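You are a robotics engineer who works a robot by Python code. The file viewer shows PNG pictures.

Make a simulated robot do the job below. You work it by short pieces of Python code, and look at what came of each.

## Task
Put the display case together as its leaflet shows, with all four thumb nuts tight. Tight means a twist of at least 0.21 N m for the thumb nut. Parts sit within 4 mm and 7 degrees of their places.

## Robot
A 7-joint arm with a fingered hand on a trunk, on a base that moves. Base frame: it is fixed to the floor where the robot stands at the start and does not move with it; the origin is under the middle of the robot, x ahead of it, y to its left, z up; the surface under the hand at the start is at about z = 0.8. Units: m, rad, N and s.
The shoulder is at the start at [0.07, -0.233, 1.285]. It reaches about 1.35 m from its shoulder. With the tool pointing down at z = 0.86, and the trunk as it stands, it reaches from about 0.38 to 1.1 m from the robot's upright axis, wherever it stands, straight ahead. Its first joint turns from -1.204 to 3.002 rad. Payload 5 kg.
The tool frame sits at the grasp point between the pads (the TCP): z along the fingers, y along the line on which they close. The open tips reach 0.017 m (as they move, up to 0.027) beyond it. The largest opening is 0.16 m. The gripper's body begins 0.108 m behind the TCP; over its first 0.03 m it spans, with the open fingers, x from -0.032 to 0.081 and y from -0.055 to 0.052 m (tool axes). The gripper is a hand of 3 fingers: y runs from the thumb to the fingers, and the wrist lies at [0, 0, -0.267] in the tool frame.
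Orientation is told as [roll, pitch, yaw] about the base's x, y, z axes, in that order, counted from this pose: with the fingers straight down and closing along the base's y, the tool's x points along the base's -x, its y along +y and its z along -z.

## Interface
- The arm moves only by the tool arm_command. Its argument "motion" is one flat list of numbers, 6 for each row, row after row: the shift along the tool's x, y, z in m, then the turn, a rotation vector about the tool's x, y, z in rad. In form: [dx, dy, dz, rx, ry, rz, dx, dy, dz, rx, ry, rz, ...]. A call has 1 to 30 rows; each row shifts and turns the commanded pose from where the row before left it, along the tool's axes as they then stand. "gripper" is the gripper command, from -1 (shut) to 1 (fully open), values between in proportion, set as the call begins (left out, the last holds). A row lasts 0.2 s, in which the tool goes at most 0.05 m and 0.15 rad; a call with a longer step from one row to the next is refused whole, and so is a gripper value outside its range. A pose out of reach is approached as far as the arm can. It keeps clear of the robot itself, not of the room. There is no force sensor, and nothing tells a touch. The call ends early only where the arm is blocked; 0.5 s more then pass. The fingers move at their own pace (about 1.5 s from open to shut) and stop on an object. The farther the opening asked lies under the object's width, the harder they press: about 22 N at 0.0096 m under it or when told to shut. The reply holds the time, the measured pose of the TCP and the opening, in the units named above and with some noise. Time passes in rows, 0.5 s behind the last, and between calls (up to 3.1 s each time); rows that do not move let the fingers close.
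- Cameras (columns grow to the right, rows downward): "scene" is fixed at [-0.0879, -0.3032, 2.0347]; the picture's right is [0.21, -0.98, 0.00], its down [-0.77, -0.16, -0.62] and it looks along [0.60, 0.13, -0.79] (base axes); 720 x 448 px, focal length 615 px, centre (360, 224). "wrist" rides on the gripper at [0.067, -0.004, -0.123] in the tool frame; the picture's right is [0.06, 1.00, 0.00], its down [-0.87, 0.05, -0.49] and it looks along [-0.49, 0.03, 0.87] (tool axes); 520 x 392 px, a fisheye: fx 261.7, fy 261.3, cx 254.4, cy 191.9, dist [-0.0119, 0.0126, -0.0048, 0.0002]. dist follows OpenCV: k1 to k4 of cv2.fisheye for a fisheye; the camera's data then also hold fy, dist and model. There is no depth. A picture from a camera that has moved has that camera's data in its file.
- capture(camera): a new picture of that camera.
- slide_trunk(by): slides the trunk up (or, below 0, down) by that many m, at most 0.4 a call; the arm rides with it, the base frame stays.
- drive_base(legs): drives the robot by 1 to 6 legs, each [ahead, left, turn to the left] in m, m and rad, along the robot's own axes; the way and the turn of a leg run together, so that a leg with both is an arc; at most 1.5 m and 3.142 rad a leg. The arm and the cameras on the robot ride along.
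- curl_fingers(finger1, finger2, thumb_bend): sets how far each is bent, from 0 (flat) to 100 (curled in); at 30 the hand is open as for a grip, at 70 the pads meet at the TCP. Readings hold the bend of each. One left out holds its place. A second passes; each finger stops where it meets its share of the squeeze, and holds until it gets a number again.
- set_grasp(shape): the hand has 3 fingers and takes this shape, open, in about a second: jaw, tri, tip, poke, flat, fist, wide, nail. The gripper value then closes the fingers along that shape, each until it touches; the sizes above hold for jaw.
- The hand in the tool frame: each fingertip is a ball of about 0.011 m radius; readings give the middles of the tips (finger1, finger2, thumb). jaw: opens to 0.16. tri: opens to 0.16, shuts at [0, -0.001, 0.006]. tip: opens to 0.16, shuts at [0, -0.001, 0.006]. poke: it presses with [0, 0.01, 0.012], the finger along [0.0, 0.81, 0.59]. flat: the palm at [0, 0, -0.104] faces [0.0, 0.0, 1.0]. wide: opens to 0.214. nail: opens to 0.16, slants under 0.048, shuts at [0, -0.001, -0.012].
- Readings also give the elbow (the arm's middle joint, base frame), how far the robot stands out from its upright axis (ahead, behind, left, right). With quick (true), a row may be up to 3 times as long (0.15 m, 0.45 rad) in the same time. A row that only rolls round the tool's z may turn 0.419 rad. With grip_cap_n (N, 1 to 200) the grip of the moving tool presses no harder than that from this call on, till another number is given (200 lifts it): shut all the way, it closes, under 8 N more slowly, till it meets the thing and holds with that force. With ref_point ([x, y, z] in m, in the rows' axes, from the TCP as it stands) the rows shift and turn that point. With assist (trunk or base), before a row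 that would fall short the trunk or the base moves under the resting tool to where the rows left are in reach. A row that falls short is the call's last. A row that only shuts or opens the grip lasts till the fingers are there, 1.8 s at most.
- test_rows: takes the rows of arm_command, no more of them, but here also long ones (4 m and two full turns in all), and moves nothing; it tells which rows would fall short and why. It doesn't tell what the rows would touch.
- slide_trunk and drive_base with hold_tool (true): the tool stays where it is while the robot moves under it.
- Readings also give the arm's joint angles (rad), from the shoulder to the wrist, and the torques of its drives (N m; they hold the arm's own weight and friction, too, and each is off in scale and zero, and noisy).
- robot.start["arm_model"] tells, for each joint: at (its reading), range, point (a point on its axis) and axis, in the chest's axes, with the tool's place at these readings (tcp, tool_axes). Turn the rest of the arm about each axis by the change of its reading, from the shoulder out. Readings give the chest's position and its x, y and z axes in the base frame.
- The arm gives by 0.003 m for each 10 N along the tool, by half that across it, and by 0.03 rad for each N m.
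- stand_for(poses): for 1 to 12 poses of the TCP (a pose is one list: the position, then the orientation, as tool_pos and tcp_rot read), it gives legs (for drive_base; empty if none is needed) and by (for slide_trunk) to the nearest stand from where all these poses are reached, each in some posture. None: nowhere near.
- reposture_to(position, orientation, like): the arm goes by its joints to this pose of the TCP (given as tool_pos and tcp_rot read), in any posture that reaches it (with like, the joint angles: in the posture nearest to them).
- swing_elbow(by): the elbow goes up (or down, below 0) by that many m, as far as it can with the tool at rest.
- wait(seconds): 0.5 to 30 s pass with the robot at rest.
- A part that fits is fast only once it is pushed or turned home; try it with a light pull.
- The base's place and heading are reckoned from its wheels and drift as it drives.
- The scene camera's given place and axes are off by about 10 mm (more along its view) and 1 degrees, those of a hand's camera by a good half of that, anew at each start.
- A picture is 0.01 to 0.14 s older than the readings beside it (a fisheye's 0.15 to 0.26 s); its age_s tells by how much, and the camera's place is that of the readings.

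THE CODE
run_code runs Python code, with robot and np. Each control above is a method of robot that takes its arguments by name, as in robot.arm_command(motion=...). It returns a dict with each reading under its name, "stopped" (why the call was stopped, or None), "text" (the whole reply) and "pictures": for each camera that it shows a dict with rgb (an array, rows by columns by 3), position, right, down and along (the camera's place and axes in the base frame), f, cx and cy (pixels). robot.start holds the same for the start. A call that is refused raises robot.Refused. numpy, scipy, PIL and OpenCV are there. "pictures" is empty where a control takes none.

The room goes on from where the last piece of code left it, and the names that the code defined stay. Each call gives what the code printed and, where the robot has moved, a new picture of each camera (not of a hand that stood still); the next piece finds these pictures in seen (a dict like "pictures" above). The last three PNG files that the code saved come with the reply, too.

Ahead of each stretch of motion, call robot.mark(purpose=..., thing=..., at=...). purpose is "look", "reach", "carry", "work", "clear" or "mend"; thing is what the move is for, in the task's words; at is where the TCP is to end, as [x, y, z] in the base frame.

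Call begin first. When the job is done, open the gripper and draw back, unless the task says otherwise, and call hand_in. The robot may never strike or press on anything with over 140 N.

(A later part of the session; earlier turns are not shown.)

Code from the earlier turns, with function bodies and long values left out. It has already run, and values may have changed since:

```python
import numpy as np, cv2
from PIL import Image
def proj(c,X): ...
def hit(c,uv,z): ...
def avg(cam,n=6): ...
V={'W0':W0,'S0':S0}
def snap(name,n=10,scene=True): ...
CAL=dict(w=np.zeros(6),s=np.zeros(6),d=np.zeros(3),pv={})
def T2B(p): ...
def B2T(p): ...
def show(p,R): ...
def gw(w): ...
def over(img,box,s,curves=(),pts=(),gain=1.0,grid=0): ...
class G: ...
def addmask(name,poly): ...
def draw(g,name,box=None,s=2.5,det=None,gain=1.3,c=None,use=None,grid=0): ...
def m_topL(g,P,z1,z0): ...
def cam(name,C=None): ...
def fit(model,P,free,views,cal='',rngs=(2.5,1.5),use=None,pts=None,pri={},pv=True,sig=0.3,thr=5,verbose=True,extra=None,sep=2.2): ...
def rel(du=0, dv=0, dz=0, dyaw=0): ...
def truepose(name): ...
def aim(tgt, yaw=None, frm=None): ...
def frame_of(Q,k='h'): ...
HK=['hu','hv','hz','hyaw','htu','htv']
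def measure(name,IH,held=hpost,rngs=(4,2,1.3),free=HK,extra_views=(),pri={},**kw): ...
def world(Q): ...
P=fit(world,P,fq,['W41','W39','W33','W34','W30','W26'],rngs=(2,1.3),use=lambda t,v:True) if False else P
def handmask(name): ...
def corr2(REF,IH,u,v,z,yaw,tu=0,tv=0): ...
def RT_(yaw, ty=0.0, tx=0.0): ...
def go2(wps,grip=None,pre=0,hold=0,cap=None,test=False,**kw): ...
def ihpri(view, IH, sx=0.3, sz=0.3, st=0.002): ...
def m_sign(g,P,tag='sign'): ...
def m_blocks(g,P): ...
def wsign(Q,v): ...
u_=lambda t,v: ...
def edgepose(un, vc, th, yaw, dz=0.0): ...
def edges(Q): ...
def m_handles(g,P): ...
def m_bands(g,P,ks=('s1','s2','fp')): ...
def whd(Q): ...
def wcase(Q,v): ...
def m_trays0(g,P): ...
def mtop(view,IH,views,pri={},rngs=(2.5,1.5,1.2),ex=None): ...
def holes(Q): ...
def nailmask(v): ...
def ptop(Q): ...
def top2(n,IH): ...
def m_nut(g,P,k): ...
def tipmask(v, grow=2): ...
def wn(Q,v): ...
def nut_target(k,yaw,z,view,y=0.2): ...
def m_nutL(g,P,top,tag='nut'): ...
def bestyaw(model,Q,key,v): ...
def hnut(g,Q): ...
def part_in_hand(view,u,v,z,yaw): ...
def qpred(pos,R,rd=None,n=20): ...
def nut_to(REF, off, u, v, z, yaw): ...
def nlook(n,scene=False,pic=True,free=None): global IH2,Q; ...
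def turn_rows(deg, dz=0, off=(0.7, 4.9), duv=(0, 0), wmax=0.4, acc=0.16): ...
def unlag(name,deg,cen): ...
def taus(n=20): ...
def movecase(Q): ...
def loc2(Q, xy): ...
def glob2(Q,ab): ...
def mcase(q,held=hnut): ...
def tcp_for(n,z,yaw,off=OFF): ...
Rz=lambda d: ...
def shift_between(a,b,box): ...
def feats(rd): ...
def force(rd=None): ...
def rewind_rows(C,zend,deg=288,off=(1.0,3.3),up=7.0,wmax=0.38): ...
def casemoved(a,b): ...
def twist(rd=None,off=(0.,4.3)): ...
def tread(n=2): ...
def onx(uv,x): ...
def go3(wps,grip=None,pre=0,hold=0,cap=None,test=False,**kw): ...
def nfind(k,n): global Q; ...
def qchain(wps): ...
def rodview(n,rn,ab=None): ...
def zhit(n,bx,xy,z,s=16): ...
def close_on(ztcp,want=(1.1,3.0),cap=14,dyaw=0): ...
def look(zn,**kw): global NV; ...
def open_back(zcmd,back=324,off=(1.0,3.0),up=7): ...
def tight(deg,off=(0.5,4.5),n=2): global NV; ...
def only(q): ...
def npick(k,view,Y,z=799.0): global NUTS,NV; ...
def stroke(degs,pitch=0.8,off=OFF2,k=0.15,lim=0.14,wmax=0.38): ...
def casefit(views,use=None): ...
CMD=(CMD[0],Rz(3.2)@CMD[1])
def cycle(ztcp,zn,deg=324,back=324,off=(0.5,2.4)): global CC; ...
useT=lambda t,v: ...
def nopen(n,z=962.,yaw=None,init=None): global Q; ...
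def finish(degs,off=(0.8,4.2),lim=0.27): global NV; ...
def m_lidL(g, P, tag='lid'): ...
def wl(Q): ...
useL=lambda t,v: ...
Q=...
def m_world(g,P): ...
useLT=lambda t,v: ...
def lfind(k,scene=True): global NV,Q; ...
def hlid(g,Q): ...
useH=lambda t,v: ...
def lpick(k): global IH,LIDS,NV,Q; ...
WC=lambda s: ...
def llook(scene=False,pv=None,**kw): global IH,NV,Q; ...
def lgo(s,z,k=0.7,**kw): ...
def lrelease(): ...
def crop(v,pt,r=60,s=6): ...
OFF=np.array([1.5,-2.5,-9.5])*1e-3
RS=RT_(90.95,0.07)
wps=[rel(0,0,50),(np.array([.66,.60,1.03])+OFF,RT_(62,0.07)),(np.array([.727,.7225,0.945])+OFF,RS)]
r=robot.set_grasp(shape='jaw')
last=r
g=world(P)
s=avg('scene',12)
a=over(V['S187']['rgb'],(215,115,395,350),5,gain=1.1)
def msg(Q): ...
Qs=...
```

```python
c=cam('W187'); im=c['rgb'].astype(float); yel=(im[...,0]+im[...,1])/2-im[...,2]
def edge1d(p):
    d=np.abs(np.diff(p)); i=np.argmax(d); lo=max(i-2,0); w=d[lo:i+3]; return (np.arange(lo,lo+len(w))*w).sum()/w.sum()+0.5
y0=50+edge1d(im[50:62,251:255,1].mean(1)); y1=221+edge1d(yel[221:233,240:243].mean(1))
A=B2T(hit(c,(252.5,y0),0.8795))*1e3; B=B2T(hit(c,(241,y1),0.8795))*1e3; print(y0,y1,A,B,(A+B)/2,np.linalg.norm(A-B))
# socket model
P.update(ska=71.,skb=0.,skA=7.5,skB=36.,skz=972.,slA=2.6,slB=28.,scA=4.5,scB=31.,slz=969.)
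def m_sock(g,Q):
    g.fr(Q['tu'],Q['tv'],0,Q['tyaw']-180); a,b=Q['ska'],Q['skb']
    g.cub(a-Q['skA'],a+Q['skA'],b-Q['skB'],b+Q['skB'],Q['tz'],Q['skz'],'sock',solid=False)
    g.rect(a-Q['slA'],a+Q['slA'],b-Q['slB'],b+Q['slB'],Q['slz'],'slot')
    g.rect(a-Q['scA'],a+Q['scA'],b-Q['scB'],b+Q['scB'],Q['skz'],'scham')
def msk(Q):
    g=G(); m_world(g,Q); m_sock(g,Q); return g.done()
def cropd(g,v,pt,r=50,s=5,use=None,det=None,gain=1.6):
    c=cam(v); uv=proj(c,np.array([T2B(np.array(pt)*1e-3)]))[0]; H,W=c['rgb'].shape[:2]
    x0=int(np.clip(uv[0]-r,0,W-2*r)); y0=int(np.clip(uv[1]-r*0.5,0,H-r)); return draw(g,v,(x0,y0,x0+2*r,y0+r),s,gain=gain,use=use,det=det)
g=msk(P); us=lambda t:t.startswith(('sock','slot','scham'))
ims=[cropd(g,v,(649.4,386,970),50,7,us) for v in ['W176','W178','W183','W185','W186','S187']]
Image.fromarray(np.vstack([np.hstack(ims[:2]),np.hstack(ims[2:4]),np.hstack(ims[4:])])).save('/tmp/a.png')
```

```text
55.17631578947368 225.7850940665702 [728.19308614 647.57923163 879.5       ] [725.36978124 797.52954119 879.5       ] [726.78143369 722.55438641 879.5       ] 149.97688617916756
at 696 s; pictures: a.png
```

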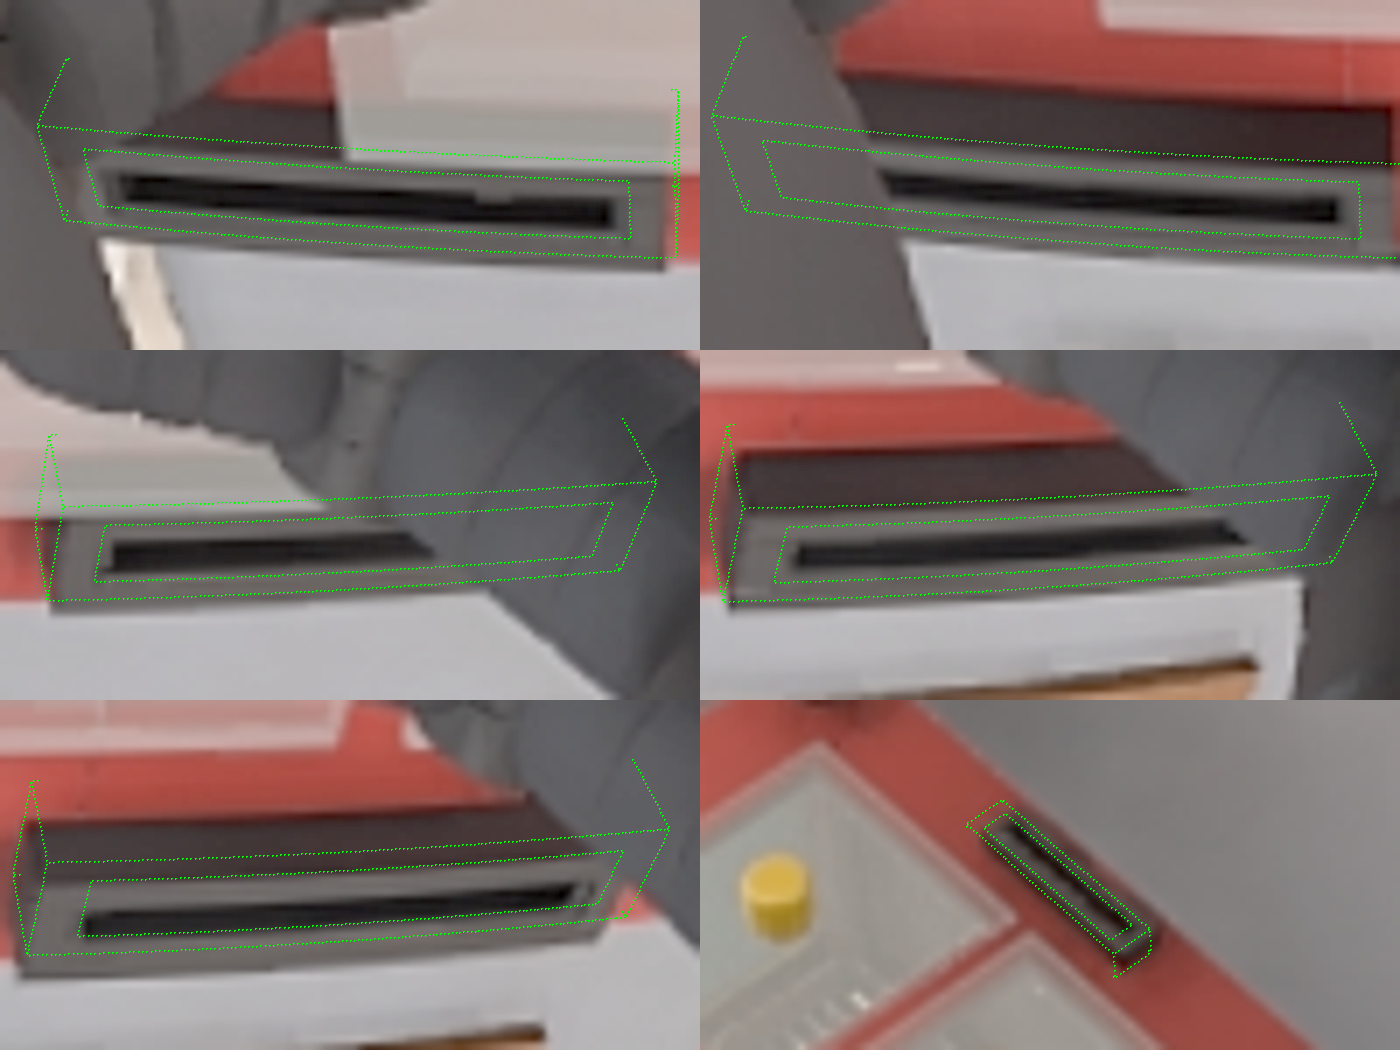

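```python
for v in ['W%d'%i for i in range(160,188)]:
    if v in V: 
        c=cam(v); uv=proj(c,np.array([T2B((.6494,.386,.972))]))[0]; print(v,show(*truepose(v)),uv.round(0), v in CAL['pv'])
```

```text
W160 uvz [499.  265.9 962.1] yaw -146.04 zaxis(u,v) [ 0.9 -1.2] mrad [ 250. -146.] True
W161 uvz [499.5 267.1 963.4] yaw -146.03 zaxis(u,v) [ 1.6 -1.8] mrad [ 252. -143.] True
W162 uvz [501.4 265.9 963.1] yaw -145.95 zaxis(u,v) [3.3 1.5] mrad [ 248. -142.] True
W163 uvz [497.  266.2 961.8] yaw -145.99 zaxis(u,v) [2.9 0.4] mrad [ 254. -147.] True
W164 uvz [505.2 269.9 962.1] yaw 123.91 zaxis(u,v) [ 1.5 -1.1] mrad [ 15. 201.] True
W165 uvz [506.8 260.9 958.6] yaw 44.66 zaxis(u,v) [ 4.1 -4.9] mrad [230. 358.] True
W166 uvz [510.1 519.3 984.2] yaw 82.16 zaxis(u,v) [ 4.8 -2.3] mrad [31. 19.] True
W167 uvz [511.  513.9 960.9] yaw 82.14 zaxis(u,v) [ 4.4 -2. ] mrad [ 8. 27.] True
W168 uvz [508.7 510.  959.7] yaw 57.02 zaxis(u,v) [1.8 3.8] mrad [ -5. 151.] True
W169 uvz [655.9 508.6 984.3] yaw 14.92 zaxis(u,v) [3.3 0.5] mrad [ 77. 120.] True
W170 uvz [658.6 507.5 960.4] yaw 14.88 zaxis(u,v) [2.6 1.6] mrad [ 56. 128.] True
W171 uvz [653.9 508.2 959. ] yaw -13.87 zaxis(u,v) [ 7.2 -2. ] mrad [ 74. 222.] True
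W172 uvz [752.3 101.3 849.2] yaw 4.98 zaxis(u,v) [-0.9 -3.3] mrad [648. 205.] True
W173 uvz [752.  101.9 812.2] yaw 5.01 zaxis(u,v) [-0.9 -3.7] mrad [670. 231.] True
W174 uvz [750.9 103.1 808.7] yaw 5.13 zaxis(u,v) [-0.1 -3.9] mrad [671. 236.] True
W175 uvz [749.3 102.4 829.9] yaw 4.98 zaxis(u,v) [-0.1 -4.2] mrad [659. 222.] True
W176 uvz [578.9 441.1 985.9] yaw -1.84 zaxis(u,v) [-6.7 52.8] mrad [179. 262.] True
W177 uvz [581.5 441.  971.6] yaw -1.31 zaxis(u,v) [ 8.1 72.4] mrad [174. 272.] True
W178 uvz [580.7 441.6 963.9] yaw -0.86 zaxis(u,v) [ 5.6 71.1] mrad [171. 280.] True
W179 uvz [743.8 -30.  850.7] yaw -1.71 zaxis(u,v) [ 2.1 -0.8] mrad [655. 183.] True
W180 uvz [745.  -31.2 809.5] yaw -1.50 zaxis(u,v) [1.6 1.2] mrad [673. 203.] True
W181 uvz [744.5 -31.1 809.6] yaw -1.51 zaxis(u,v) [3.7 0.9] mrad [673. 204.] True
W182 uvz [744.3 -31.4 831.8] yaw -1.64 zaxis(u,v) [ 3.  -0.8] mrad [664. 192.] True
W183 uvz [576.3 331.4 985.1] yaw -1.64 zaxis(u,v) [ 0.9 70.6] mrad [317. 262.] True
W184 uvz [579.4 331.8 974.1] yaw -0.61 zaxis(u,v) [ 5.6 76.6] mrad [319. 270.] True
W185 uvz [578.1 332.9 964.6] yaw -0.59 zaxis(u,v) [ 6.2 75.6] mrad [320. 280.] True
W186 uvz [577.3 330.6 967.4] yaw -0.65 zaxis(u,v) [ 7.5 75.5] mrad [322. 278.] False
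W187 uvz [724.3 722.  946.9] yaw 91.33 zaxis(u,v) [-63.   -3.2] mrad [ 408. -203.] True
at 696 s; pictures: none, as the robot has not moved
```

```python
def m_top(g,P):
    g.fr(P['tu'],P['tv'],0,P['tyaw']); m_topL(g,P,P['tz'],P['tz0'])
def m_sock(g,Q):
    g.fr(Q['tu'],Q['tv'],0,Q['tyaw']-180); a,b=Q['ska'],Q['skb']
    g.cub(a-Q['skA'],a+Q['skA'],b-Q['skB'],b+Q['skB'],Q['tz'],Q['skz'],'sock',solid=False)
    for s in(-1,1):
        g.solid(*sorted((a+s*Q['skA'],a+s*(Q['slA']+0.3))),b-Q['skB'],b+Q['skB'],Q['tz'],Q['slz']-0.3)
        g.solid(a-Q['skA'],a+Q['skA'],*sorted((b+s*Q['skB'],b+s*(Q['slB']+0.3))),Q['tz'],Q['slz']-0.3)
    g.rect(a-Q['slA'],a+Q['slA'],b-Q['slB'],b+Q['slB'],Q['slz'],'slot')
P.update(ska=72.5,skB=34.5,skz=972.,slA=2.6,slB=27.5,slz=970.)
tipmask('W186'); CAL['pv']['W186']=CAL['pv']['W185'].copy()
vs=['W169','W171','W176','W178','W183','W185','W186','S187']
uS=lambda t,v:useT(t,v) and not t.startswith('sign') or t.startswith(('sock','slot'))
Qk=fit(msk,P,['ska','skb','skA','skB','skz','slA','slB','slz'],vs,rngs=(3,2,1.5,1.2),use=uS,thr=3)
g=msk(Qk); ims=[cropd(g,v,(649.4,386,970),50,7,us,fit.D[v]) for v in vs]
Image.fromarray(np.vstack([np.hstack(ims[i:i+2]) for i in range(0,8,2)])).save('/tmp/a.png')
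```

```text
ska 74.90(0.10), skb -0.13(0.07), skA 7.90(0.06), skB 34.77(0.06), skz 970.42(0.13), slA 2.55(0.07), slB 28.86(0.22), slz 969.08(0.15)
   W169 n 806 med 0.15 in 0.79 [-0.1 -0.2  2.3  0.1  0.5 -0.2]
   W171 n 628 med 0.14 in 0.91 [-0.1  0.1  0.5  0.5 -0.6 -0.1]
   W176 n 883 med 0.34 in 0.63 [-0.3  0.2  0.8 -1.3 -0.1 -2.2]
   W178 n 835 med 0.36 in 0.62 [ 0.2  0.4  1.5 -1.8  1.  -0.8]
   W183 n 993 med 0.23 in 0.74 [ 0.5 -0.4  2.2 -0.7  0.8 -0.6]
   W185 n 896 med 0.25 in 0.73 [ 0.8 -1.2  0.9  1.8  0.7 -0.6]
   W186 n 1007 med 0.28 in 0.70 [ 1.3 -0.5  2.5  0.9  1.1  0.8]
   S187 n 522 med 0.17 in 0.75
at 696 s; pictures: a.png
```

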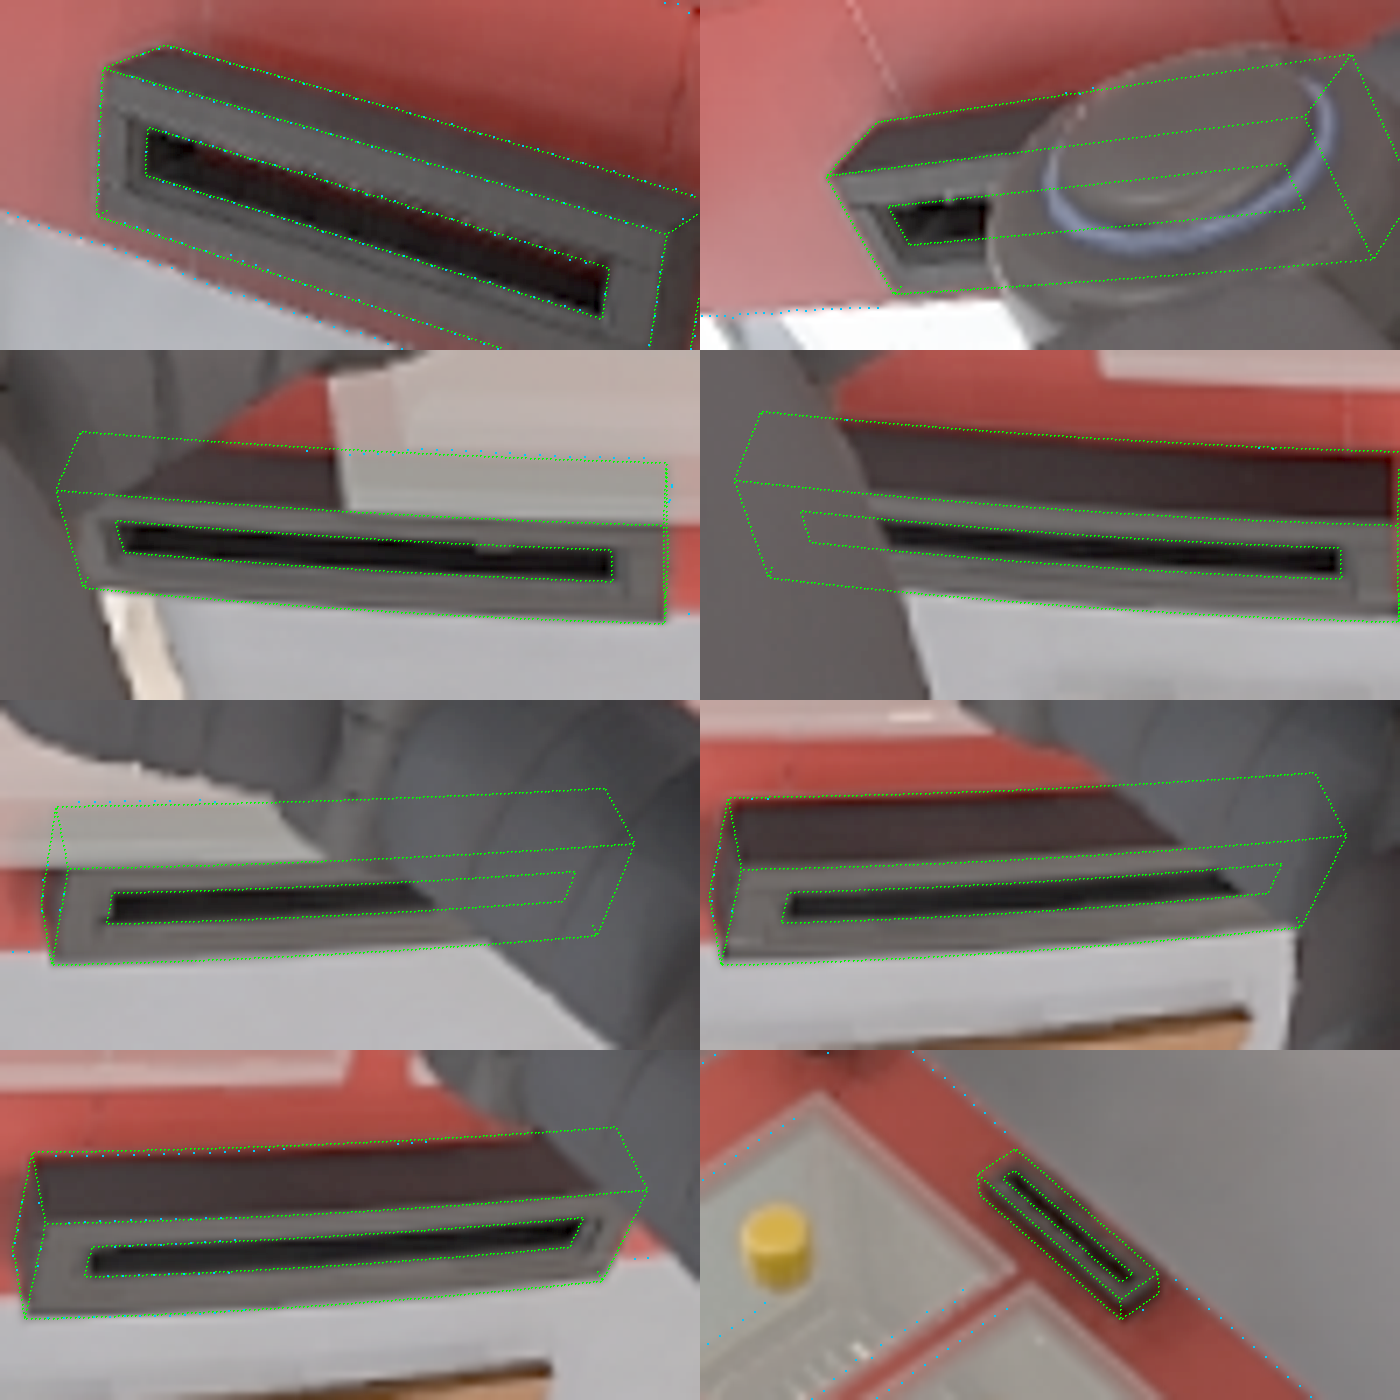

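```python
P.update({k:Qk[k] for k in ['skA','skB','skz','slA','slB','slz']}); P.update(ska=74.95,skb=-0.05,gu=726.95,gv=722.5)
_mw3=m_world
def m_world(g,P):
    _mw3(g,P); m_sock(g,P)
tgt=aim((.72715,.7225,0.8725),RS,truepose('W187'))
robot.mark(purpose='reach',thing='sign',at=[float(x) for x in T2B((.727,.7225,0.8725))])
go2([tgt],grip=gw(0.018),v=0.02,hold=3)
snap('188'); NV=189
uG=lambda t,v:t.startswith(('sign','rack','table','blk'))
_=fit(world,P,[],['W188'],rngs=(3,2,1.3),use=lambda t,v:t.startswith(('rack','table')),thr=4)
print(show(*truepose('W188')),force(),last['fingertips'])
Image.fromarray(draw(world(P),'W188',(130,0,390,330),3.6,gain=1.1,use=lambda t:uG(t,0))).save('/tmp/a.png')
```

```text
t 698.8 cmd  uvz [731.4 720.5 861.1] yaw 90.56 zaxis(u,v) [-75.8  -1.2] mrad
   meas uvz [728.2 722.8 873.4] yaw 91.02 zaxis(u,v) [-75.4  -2.2] mrad w 0.0174 bend [66.0, 66.0, 66.0]
   q [-0.86, 2.272, 0.176, 1.574, -0.763, 0.501, -0.082] tau [35.13, 36.58, 11.93, -9.06, -0.09, 0.08, 0.18]

   W188 n 414 med 0.18 in 0.87 [-0.9  0.2  0.1  0.4  0.  -1.6]
uvz [727.9 723.2 872.8] yaw 90.75 zaxis(u,v) [-75.2  -2.4] mrad (array([-0. ,  0.2,  0.2]), 0.1, array([-0.4,  0.1, -0.1, -0.6,  0. ,  0.2, -1. ])) [[0.0151, 0.0198, 0.0069], [-0.0151, 0.0189, 0.0059], [-0.0003, -0.0222, 0.0045]]
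at 699 s; pictures: scene, wrist, a.png
```

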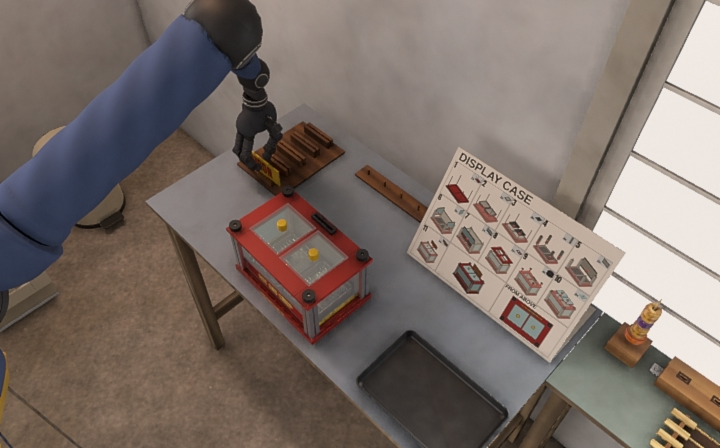

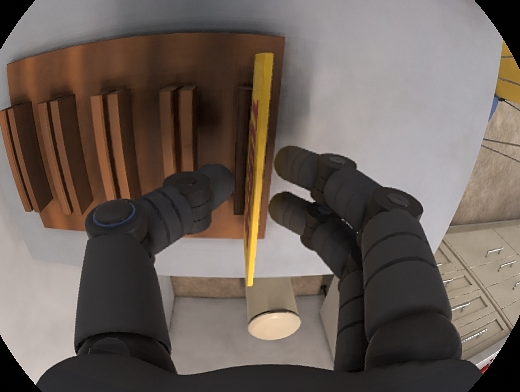

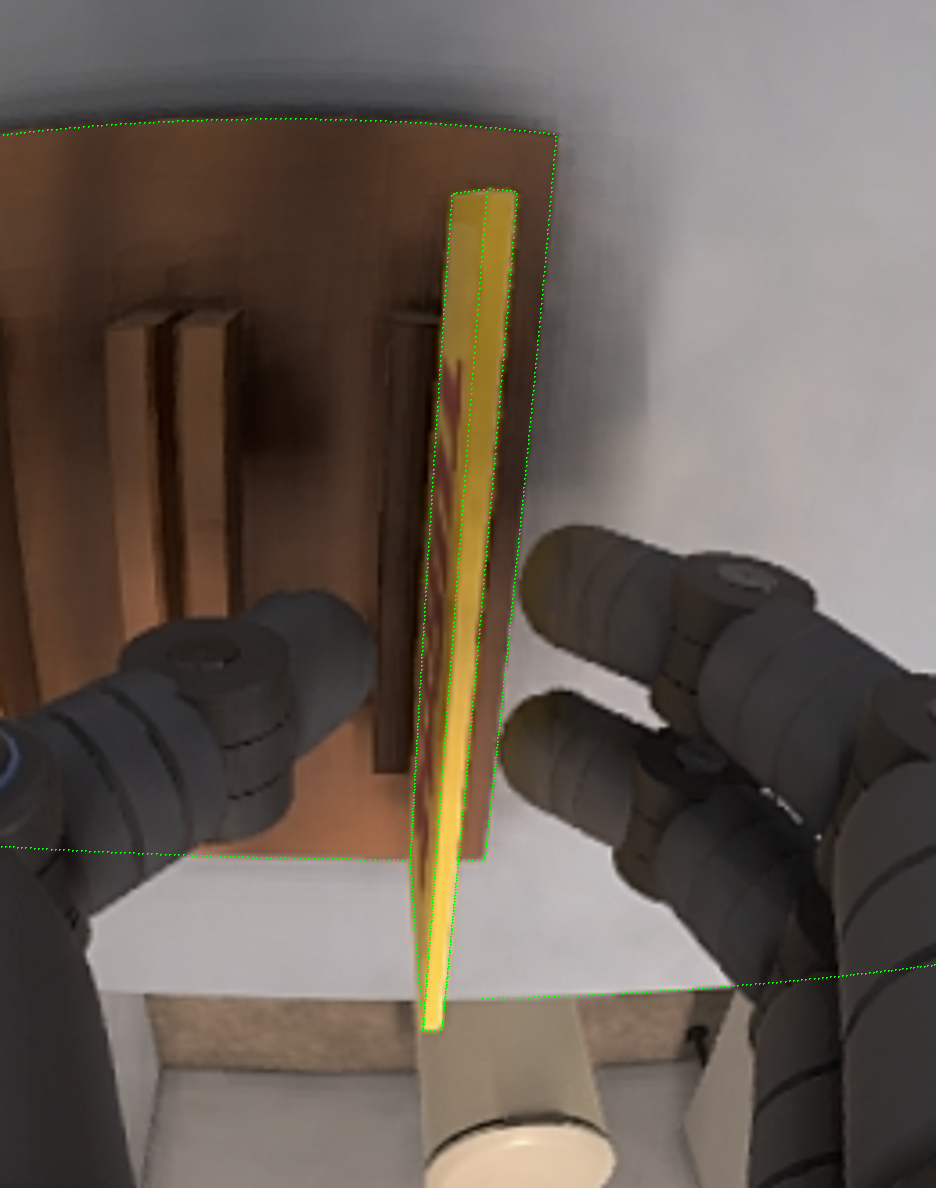

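```python
t=rel(-1.0,-0.5,0,0.15)
go2([t],grip=-1,hold=4,cap=22)
snap('189'); NV=190
print(force(),last['fingertips'])
def hsign(g,Q):
    H=Q['gz1']-Q['gz0']; g.cub(-Q['gt'],Q['gt'],-75,75,0,H,'hs')
    g.cub(-Q['gt'],Q['gt'],-Q['tbB'],Q['tbB'],-Q['tbH'],0,'htab')
P.update(tbB=27.9,tbH=18.0)
SIGN=False
CAL['pv']['W189']=CAL['pv']['W188'].copy()
IH=part_in_hand('W189',726.95,722.5,825.5,0.95)
uHS=lambda t,v:t.startswith(('rack','table','hs','top','win','sock','slot','odn'))
Q,IH=measure('W189',IH,held=hsign,rngs=(3,2,1.3),use=uHS,thr=4,pri={'hz':0.5,'htu':4,'hv':1})
Image.fromarray(draw(measure.g,'W189',(130,0,390,330),3.6,gain=1.1,det=fit.D['W189'],use=lambda t:uHS(t,0))).save('/tmp/a.png')
```

```text
t 700.2 cmd  uvz [730.4 720.  861.1] yaw 90.71 zaxis(u,v) [-75.8  -1.4] mrad
   meas uvz [726.3 723.2 872.1] yaw 91.02 zaxis(u,v) [-75.4  -2.2] mrad w 0.0011 bend [70.0, 70.0, 70.0]
   q [-0.859, 2.271, 0.175, 1.578, -0.763, 0.497, -0.082] tau [35.28, 35.54, 12.12, -8.41, -0.21, 0.16, 0.07]
(array([0.4, 0.5, 0.2]), -0.01, array([-0.8,  0.7, -0.4, -1.1,  0.1,  0.4,  0.1])) [[0.0153, 0.0093, 0.0056], [-0.0154, 0.0098, 0.006], [-0.0008, -0.012, 0.0041]]
hu 727.12(0.19), hv 722.02(0.22), hz 825.54(0.47), hyaw 1.25(0.09), htu 0.20(3.15), htv -23.27(3.00)
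   W189 n 636 med 0.21 in 0.84 [-1.1  0.1  0.4  1.2  0.4 -0.3]
tool uvz [727.6 722.7 872.1] yaw 90.83 zaxis(u,v) [-75.5  -1.3] mrad | in hand [ 0.71 -3.07 46.47]
at 700 s; pictures: scene, wrist, a.png
```

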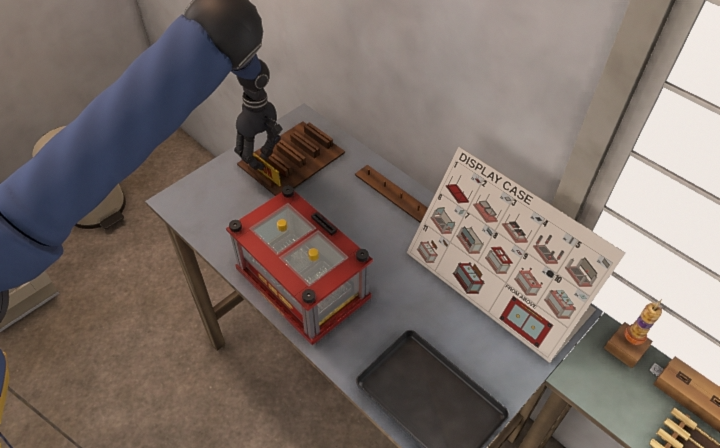

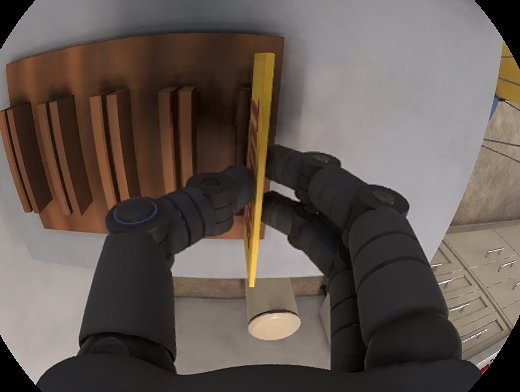

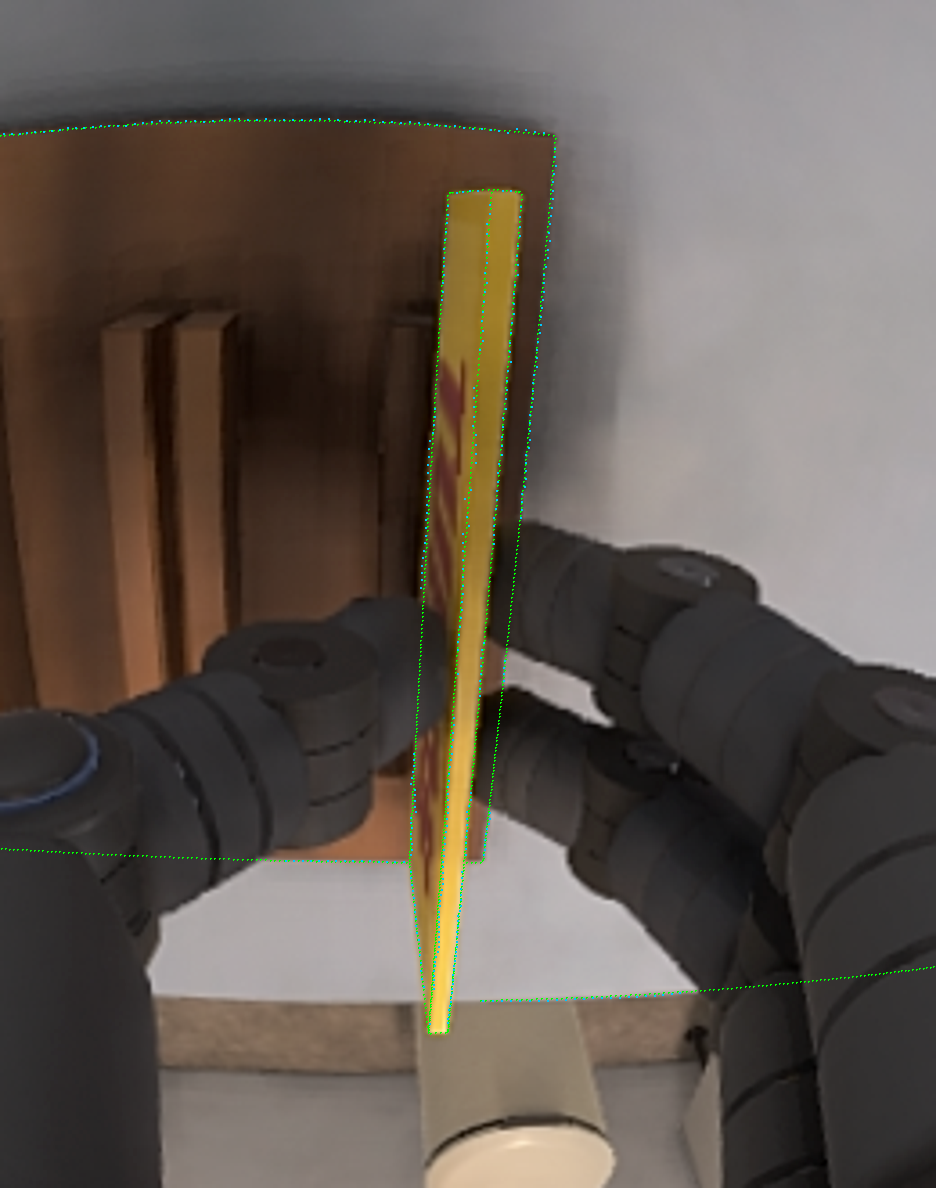

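```python
REF=(CMD,truepose('W189'))
SK=glob2(P,(P['ska'],P['skb'])); SY=P['tyaw']-180; print(SK,SY)
wps=[rel(0,0,30),corr2(REF,IH,720,680,1003,0.5,0,-15),corr2(REF,IH,SK[0],SK[1],1016,SY,0,0),corr2(REF,IH,SK[0],SK[1],1001,SY,0,0)]
kw=dict(v=[0.012,0.045,0.045,0.012],blend=[0.005,0.04,0.012])
go2(wps,test=True,**kw)
robot.mark(purpose='carry',thing='sign',at=[float(x) for x in T2B((SK[0]*1e-3,SK[1]*1e-3,1.017))])
go2(wps,hold=2,**kw)
snap('190'); NV=191
print(force())
Q,IH=measure('W190',IH,held=hsign,rngs=(4,2.5,1.5,1.3),use=uHS,thr=4)
Image.fromarray(draw(measure.g,'W190',(130,0,390,330),3.6,gain=1.1,det=fit.D['W190'],use=lambda t:uHS(t,0) or t.startswith('htab'))).save('/tmp/a.png')
Image.fromarray(draw(measure.g,'S190',(270,140,370,260),8,gain=1.1,use=lambda t:uHS(t,0) or t.startswith('htab'))).save('/tmp/b.png')
```

```text
[653.37314965 385.84465066] -1.5517104304950635
16 every row is in reach
fingertips at the last pose, as now bent (base frame): [[0.743, -0.046, 1.042], [0.76, -0.021, 1.042], [0.769, -0.045, 1.042]]
t 704.1 cmd  uvz [ 657.8  383.8 1036.6] yaw 87.91 zaxis(u,v) [-99.    3.3] mrad
   meas uvz [ 654.6  387.  1049.7] yaw 88.39 zaxis(u,v) [-97.3   2.8] mrad w 0.0008 bend [70.0, 70.0, 70.0]
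   q [0.183, 2.204, -0.653, 1.881, -1.023, 0.552, -0.445] tau [8.7, 66.21, 14.18, -10.01, -0.16, 0.11, 0.07]
(array([-0.1,  0.1,  0.8]), -0.01, array([ 0.2,  0.4, -0. ,  0.5,  0. , -0.1,  0.1]))
hu 654.11(0.19), hv 387.60(0.24), hz 1003.98(1.56), hyaw -1.49(0.09), htu -1.00(5.28), htv -3.65(3.79)
   W190 n 1018 med 0.25 in 0.74 [-2.1  0.9  1.8 -0.8 -0.2 -0.6]
tool uvz [ 655.3  388.3 1048.4] yaw 88.16 zaxis(u,v) [-94.    4.3] mrad | in hand [ 0.84 -3.07 44.35]
at 704 s; pictures: scene, wrist, a.png, b.png
```

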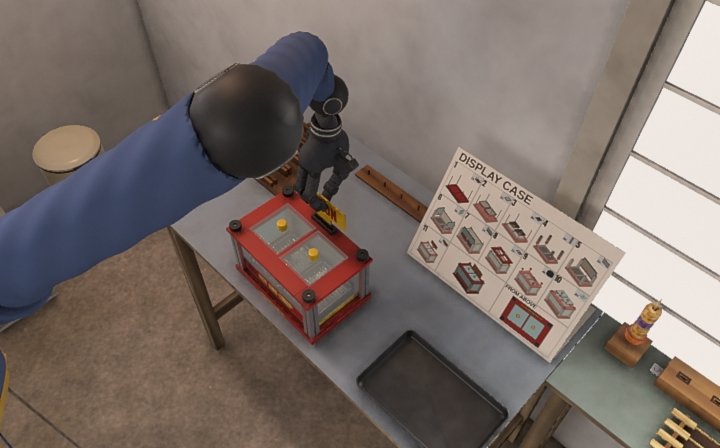

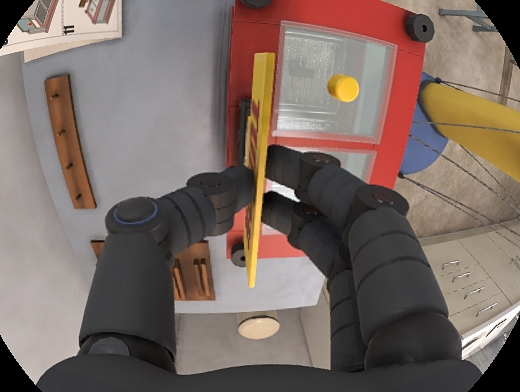

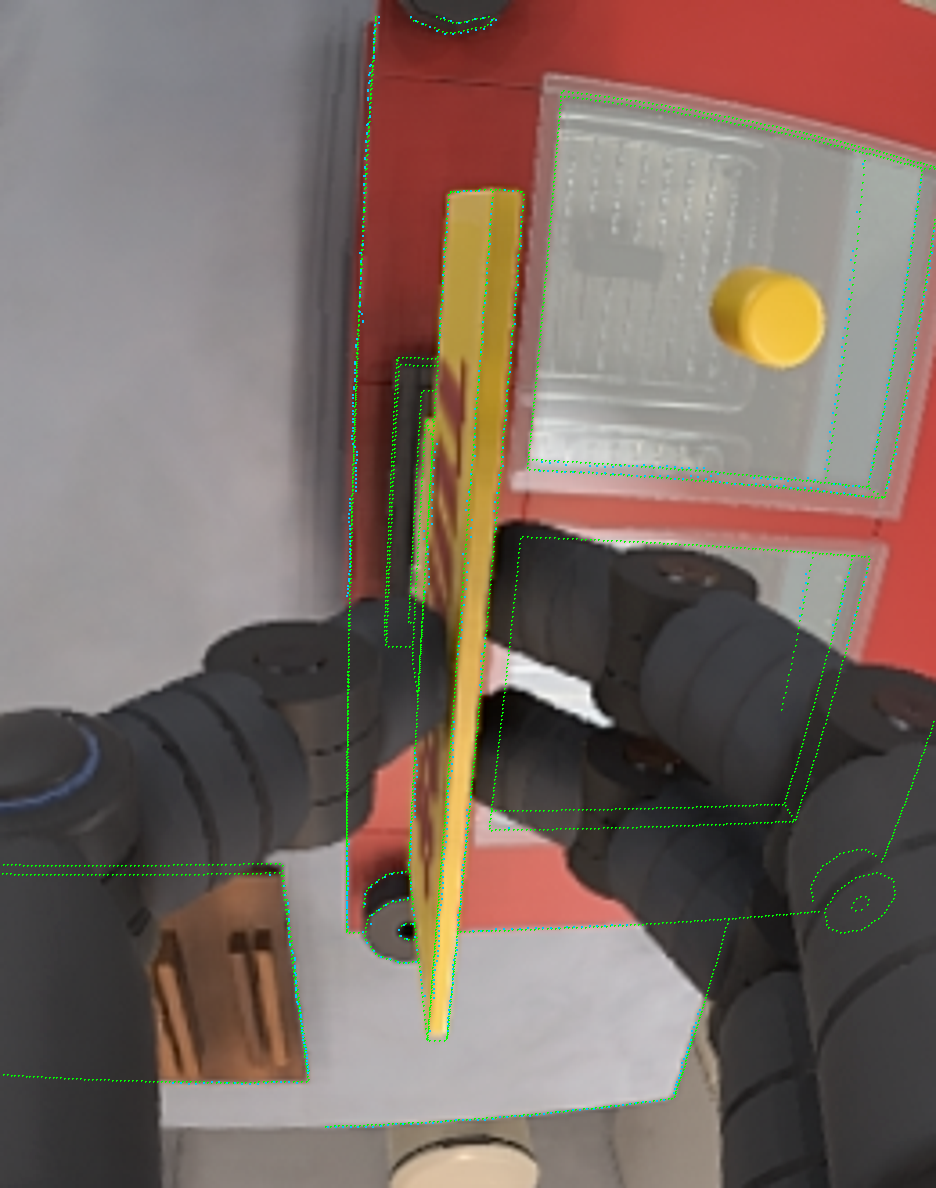

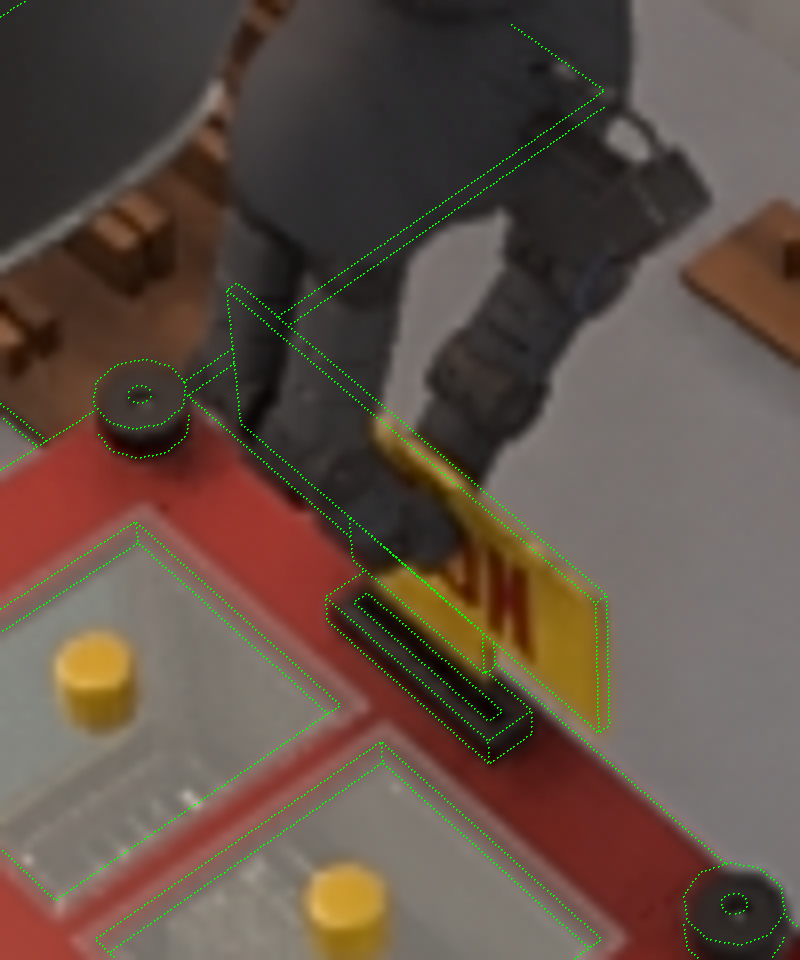

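```python
IH0=part_in_hand('W189',727.12,722.02,825.54,1.25)
tp,tR=truepose('W189'); q=dict(P); q.update(zip(HK,(727.12,722.02,825.54,1.25,0.2,-23.3))); p_,R_=frame_of(q); IH0=(tR.T@(p_-tp),tR.T@R_)
d=V['W190']['rgb'].astype(int)-V['W189']['rgb'].astype(int)
# keep the dark socket out of the hand mask
def fixmask(v):
    V[v].pop('mask',None); m=handmask(v).copy(); m[60:164,225:262]=False; V[v]['mask']=m
fixmask('W190')
addmask('S190',[(270,140),(345,140),(360,165),(340,185),(331,201),(328,209),(320,213),(312,210),(303,200),(296,190),(270,190)])
uHT=lambda t,v:uHS(t,v) or t.startswith('htab')
Q,IH=measure('W190',IH0,held=hsign,rngs=(2.5,1.5,1.3),use=uHT,thr=4,extra_views=['S190'],free=list(HK)+['tbB','tbH'],pri={'hz':0.7,'htu':4})
print('off',loc2(P,(Q['hu'],Q['hv']))-[P['ska'],P['skb']],Q['hyaw']-SY)
Image.fromarray(draw(measure.g,'W190',(220,80,280,190),10,gain=1.3,det=fit.D['W190'],use=lambda t:uHT(t,0))).save('/tmp/a.png')
Image.fromarray(draw(measure.g,'S190',(300,185,360,245),14,gain=1.4,det=fit.D['S190'],use=lambda t:uHT(t,0))).save('/tmp/b.png')
```

```text
hu 653.78(0.14), hv 387.68(0.19), hz 1002.64(0.57), hyaw -1.60(0.08), htu 0.86(3.31), htv 0.85(2.85), tbB 28.01(15.00), tbH 18.00(15.00)
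   W190 n 1091 med 0.27 in 0.72 [-2.2  0.9  1.8 -0.7  0.  -0.6]
   S190 n 360 med 0.21 in 0.68 
tool uvz [ 655.3  388.4 1048.4] yaw 88.17 zaxis(u,v) [-94.2   4.2] mrad | in hand [ 0.8  -2.81 45.72]
off [0.35335665 1.8409804 ] -0.04629386747196795
at 704 s; pictures: a.png, b.png
```

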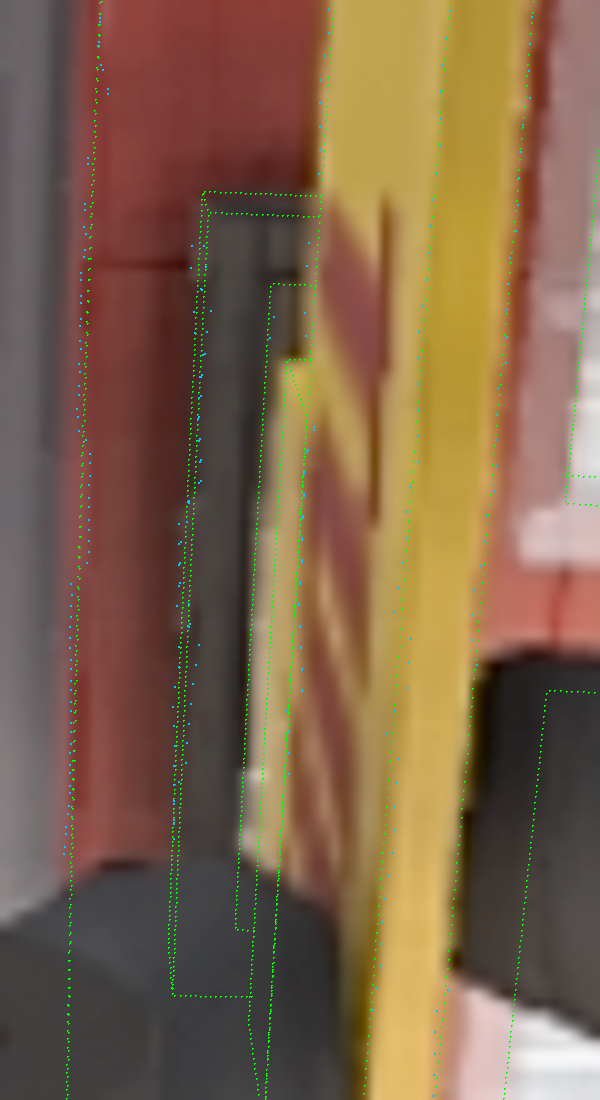

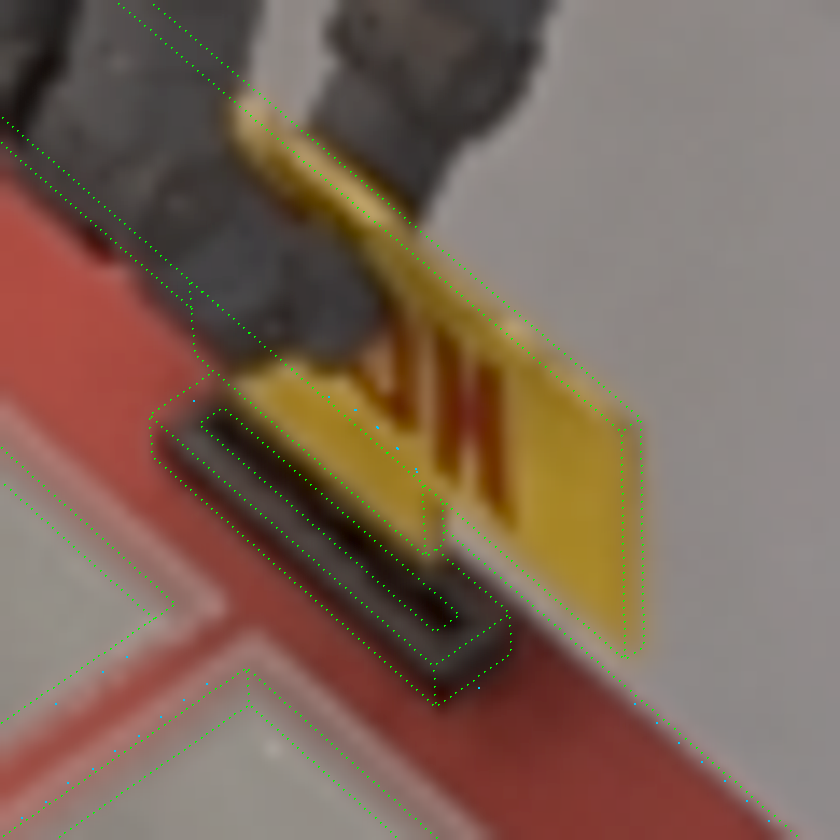

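```python
REF=(CMD,truepose('W190'))
w1=corr2(REF,IH,SK[0],SK[1],996,SY,0,0); w2=corr2(REF,IH,SK[0],SK[1],989.5,SY,0,0)
go2([w1,w2],v=0.007,hold=2,blend=0.003)
def slook(pv,scene=True):
    global NV,Q,IH
    n=str(NV); NV+=1; snap(n,scene=scene); v='W'+n; fixmask(v); CAL['pv'][v]=CAL['pv'][pv].copy(); print(force())
    Q,IH=measure(v,IH0,held=hsign,rngs=(3,2,1.3),use=uHT,thr=4,extra=ihpri(v,IH0,0.5,0.7,0.004))
    T=G().fr(*[Q[k] for k in HK]).X([(0,0,-18)])[0]; T=B2T(T)*1e3
    print('tab end off',(loc2(P,T[:2])-[P['ska'],P['skb']]).round(2),'z %.1f'%T[2],'yaw off %.2f'%(Q['hyaw']-SY))
    a=draw(measure.g,v,(215,40,295,190),6,gain=1.3,det=fit.D[v],use=lambda t:uHT(t,0)); b=draw(measure.g,'S'+n,(300,190,360,250),15,gain=1.4,use=lambda t:uHT(t,0))
    Image.fromarray(np.hstack([a,b])).save('/tmp/a.png')
slook('W190')
```

```text
t 705.0 cmd  uvz [ 657.3  382.  1023.4] yaw 87.95 zaxis(u,v) [-98.1   2.3] mrad
   meas uvz [ 655.4  385.6 1036.7] yaw 88.39 zaxis(u,v) [-97.3   2.8] mrad w 0.0008 bend [70.0, 70.0, 70.0]
   q [0.183, 2.19, -0.665, 1.883, -1.014, 0.532, -0.443] tau [9.46, 67.63, 14.16, -9.09, -0.06, 0.11, 0.09]
(array([-0.1, -0.2,  0.7]), 0.01, array([-0.4, -0.3,  0.2, -0.4, -0.1,  0.1, -0.1]))
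hu 653.26(0.12), hv 386.19(0.16), hz 987.96(0.65), hyaw -1.53(0.07), htu 0.42(3.12), htv -7.32(2.45)
   W191 n 1170 med 0.29 in 0.69 [-1.4  0.5  2.1  0.3 -0.7  0.3]
tool uvz [ 654.5  386.9 1034.4] yaw 88.18 zaxis(u,v) [-95.2   3.9] mrad | in hand [ 0.8  -3.22 46.36]
tab end off [0.   0.36] z 970.0 yaw off 0.02
at 705 s; pictures: scene, wrist, a.png
```

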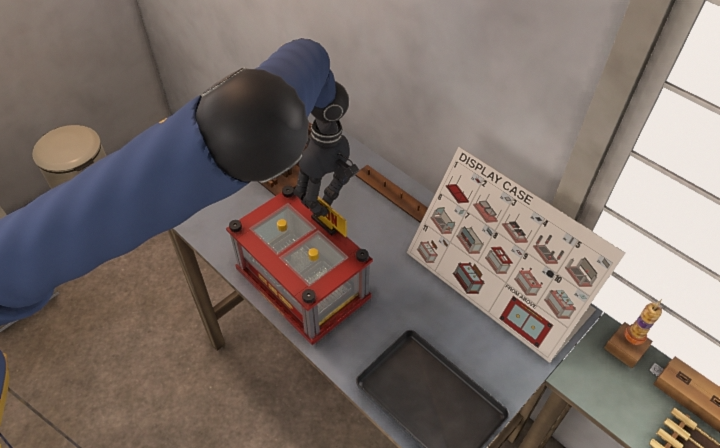

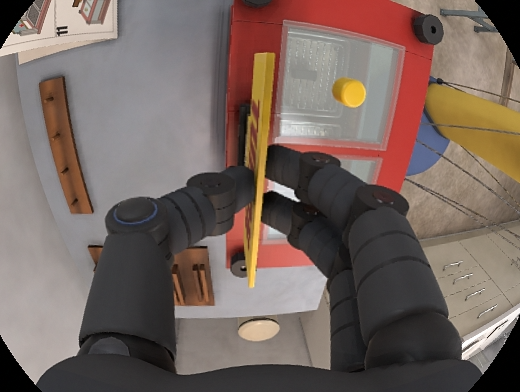

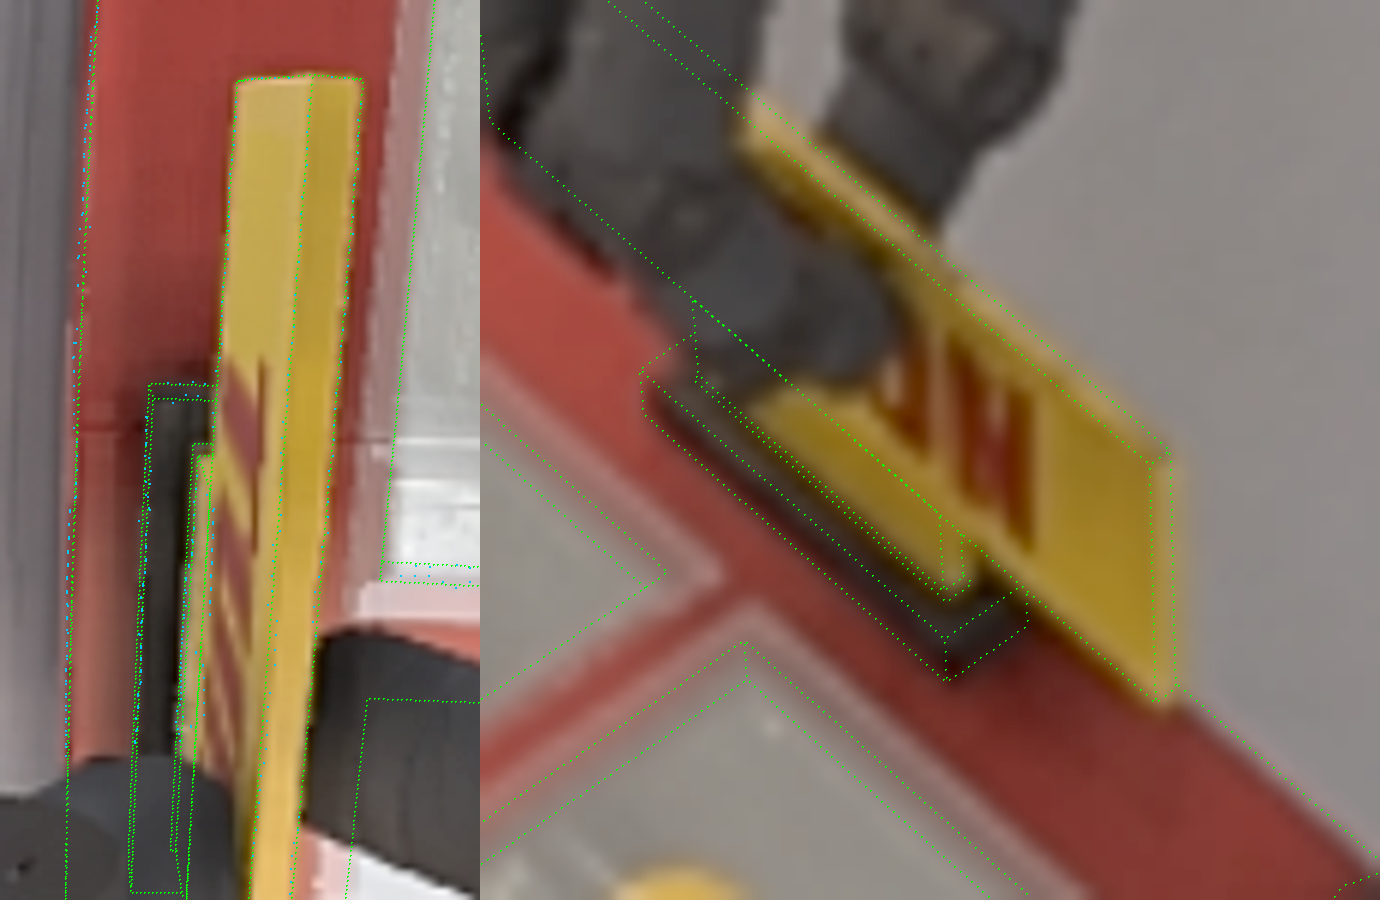

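```python
REF=(CMD,truepose('W191'))
w=corr2(REF,IH,SK[0],SK[1],975,SY,0,-3)
go2([w],v=0.005,hold=1)
f=force(); print(f)
if f[0][2]<3.5 and np.abs(f[0][:2]).max()<3:
    go2([rel(0,0,-5.5)],v=0.003,hold=2)
slook('W191')
```

```text
t 706.0 cmd  uvz [ 657.6  381.7 1010.5] yaw 87.93 zaxis(u,v) [-102.4    2. ] mrad
   meas uvz [ 654.9  383.2 1020.6] yaw 88.39 zaxis(u,v) [-97.3   2.8] mrad w 0.0008 bend [70.0, 70.0, 70.0]
   q [0.178, 2.173, -0.674, 1.883, -1.005, 0.513, -0.44] tau [9.76, 67.45, 13.91, -8.94, -0.08, 0.12, 0.12]
(array([-0.1, -0.2,  1. ]), 0.04, array([-0.6,  0.1,  0.3, -0.1, -0. ,  0. , -0.4]))
t 706.9 cmd  uvz [ 657.6  381.7 1005. ] yaw 87.93 zaxis(u,v) [-102.4    2. ] mrad
   meas uvz [ 654.2  385.2 1016.7] yaw 88.39 zaxis(u,v) [-97.3   2.8] mrad w 0.0 bend [71.0, 71.0, 71.0]
   q [0.178, 2.166, -0.677, 1.885, -1.0, 0.504, -0.438] tau [8.62, 65.72, 14.71, -8.41, -0.06, 0.2, 0.05]
(array([ 0.3, -0.5,  2.2]), -0.03, array([ 0. ,  0.7, -0.8,  0. ,  0.2,  0.1,  0.3]))
hu 653.99(0.12), hv 385.63(0.16), hz 968.70(0.63), hyaw -1.49(0.08), htu 0.96(3.23), htv -23.39(2.47)
   W192 n 1175 med 0.29 in 0.74 [-0.9  2.   2.7 -0.9  0.3  1.7]
tool uvz [ 654.7  386.4 1015.2] yaw 88.18 zaxis(u,v) [-95.    3.6] mrad | in hand [ 0.86 -3.77 46.32]
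tab end off [ 1.04 -0.17] z 950.7 yaw off 0.07
at 707 s; pictures: scene, wrist, a.png
```

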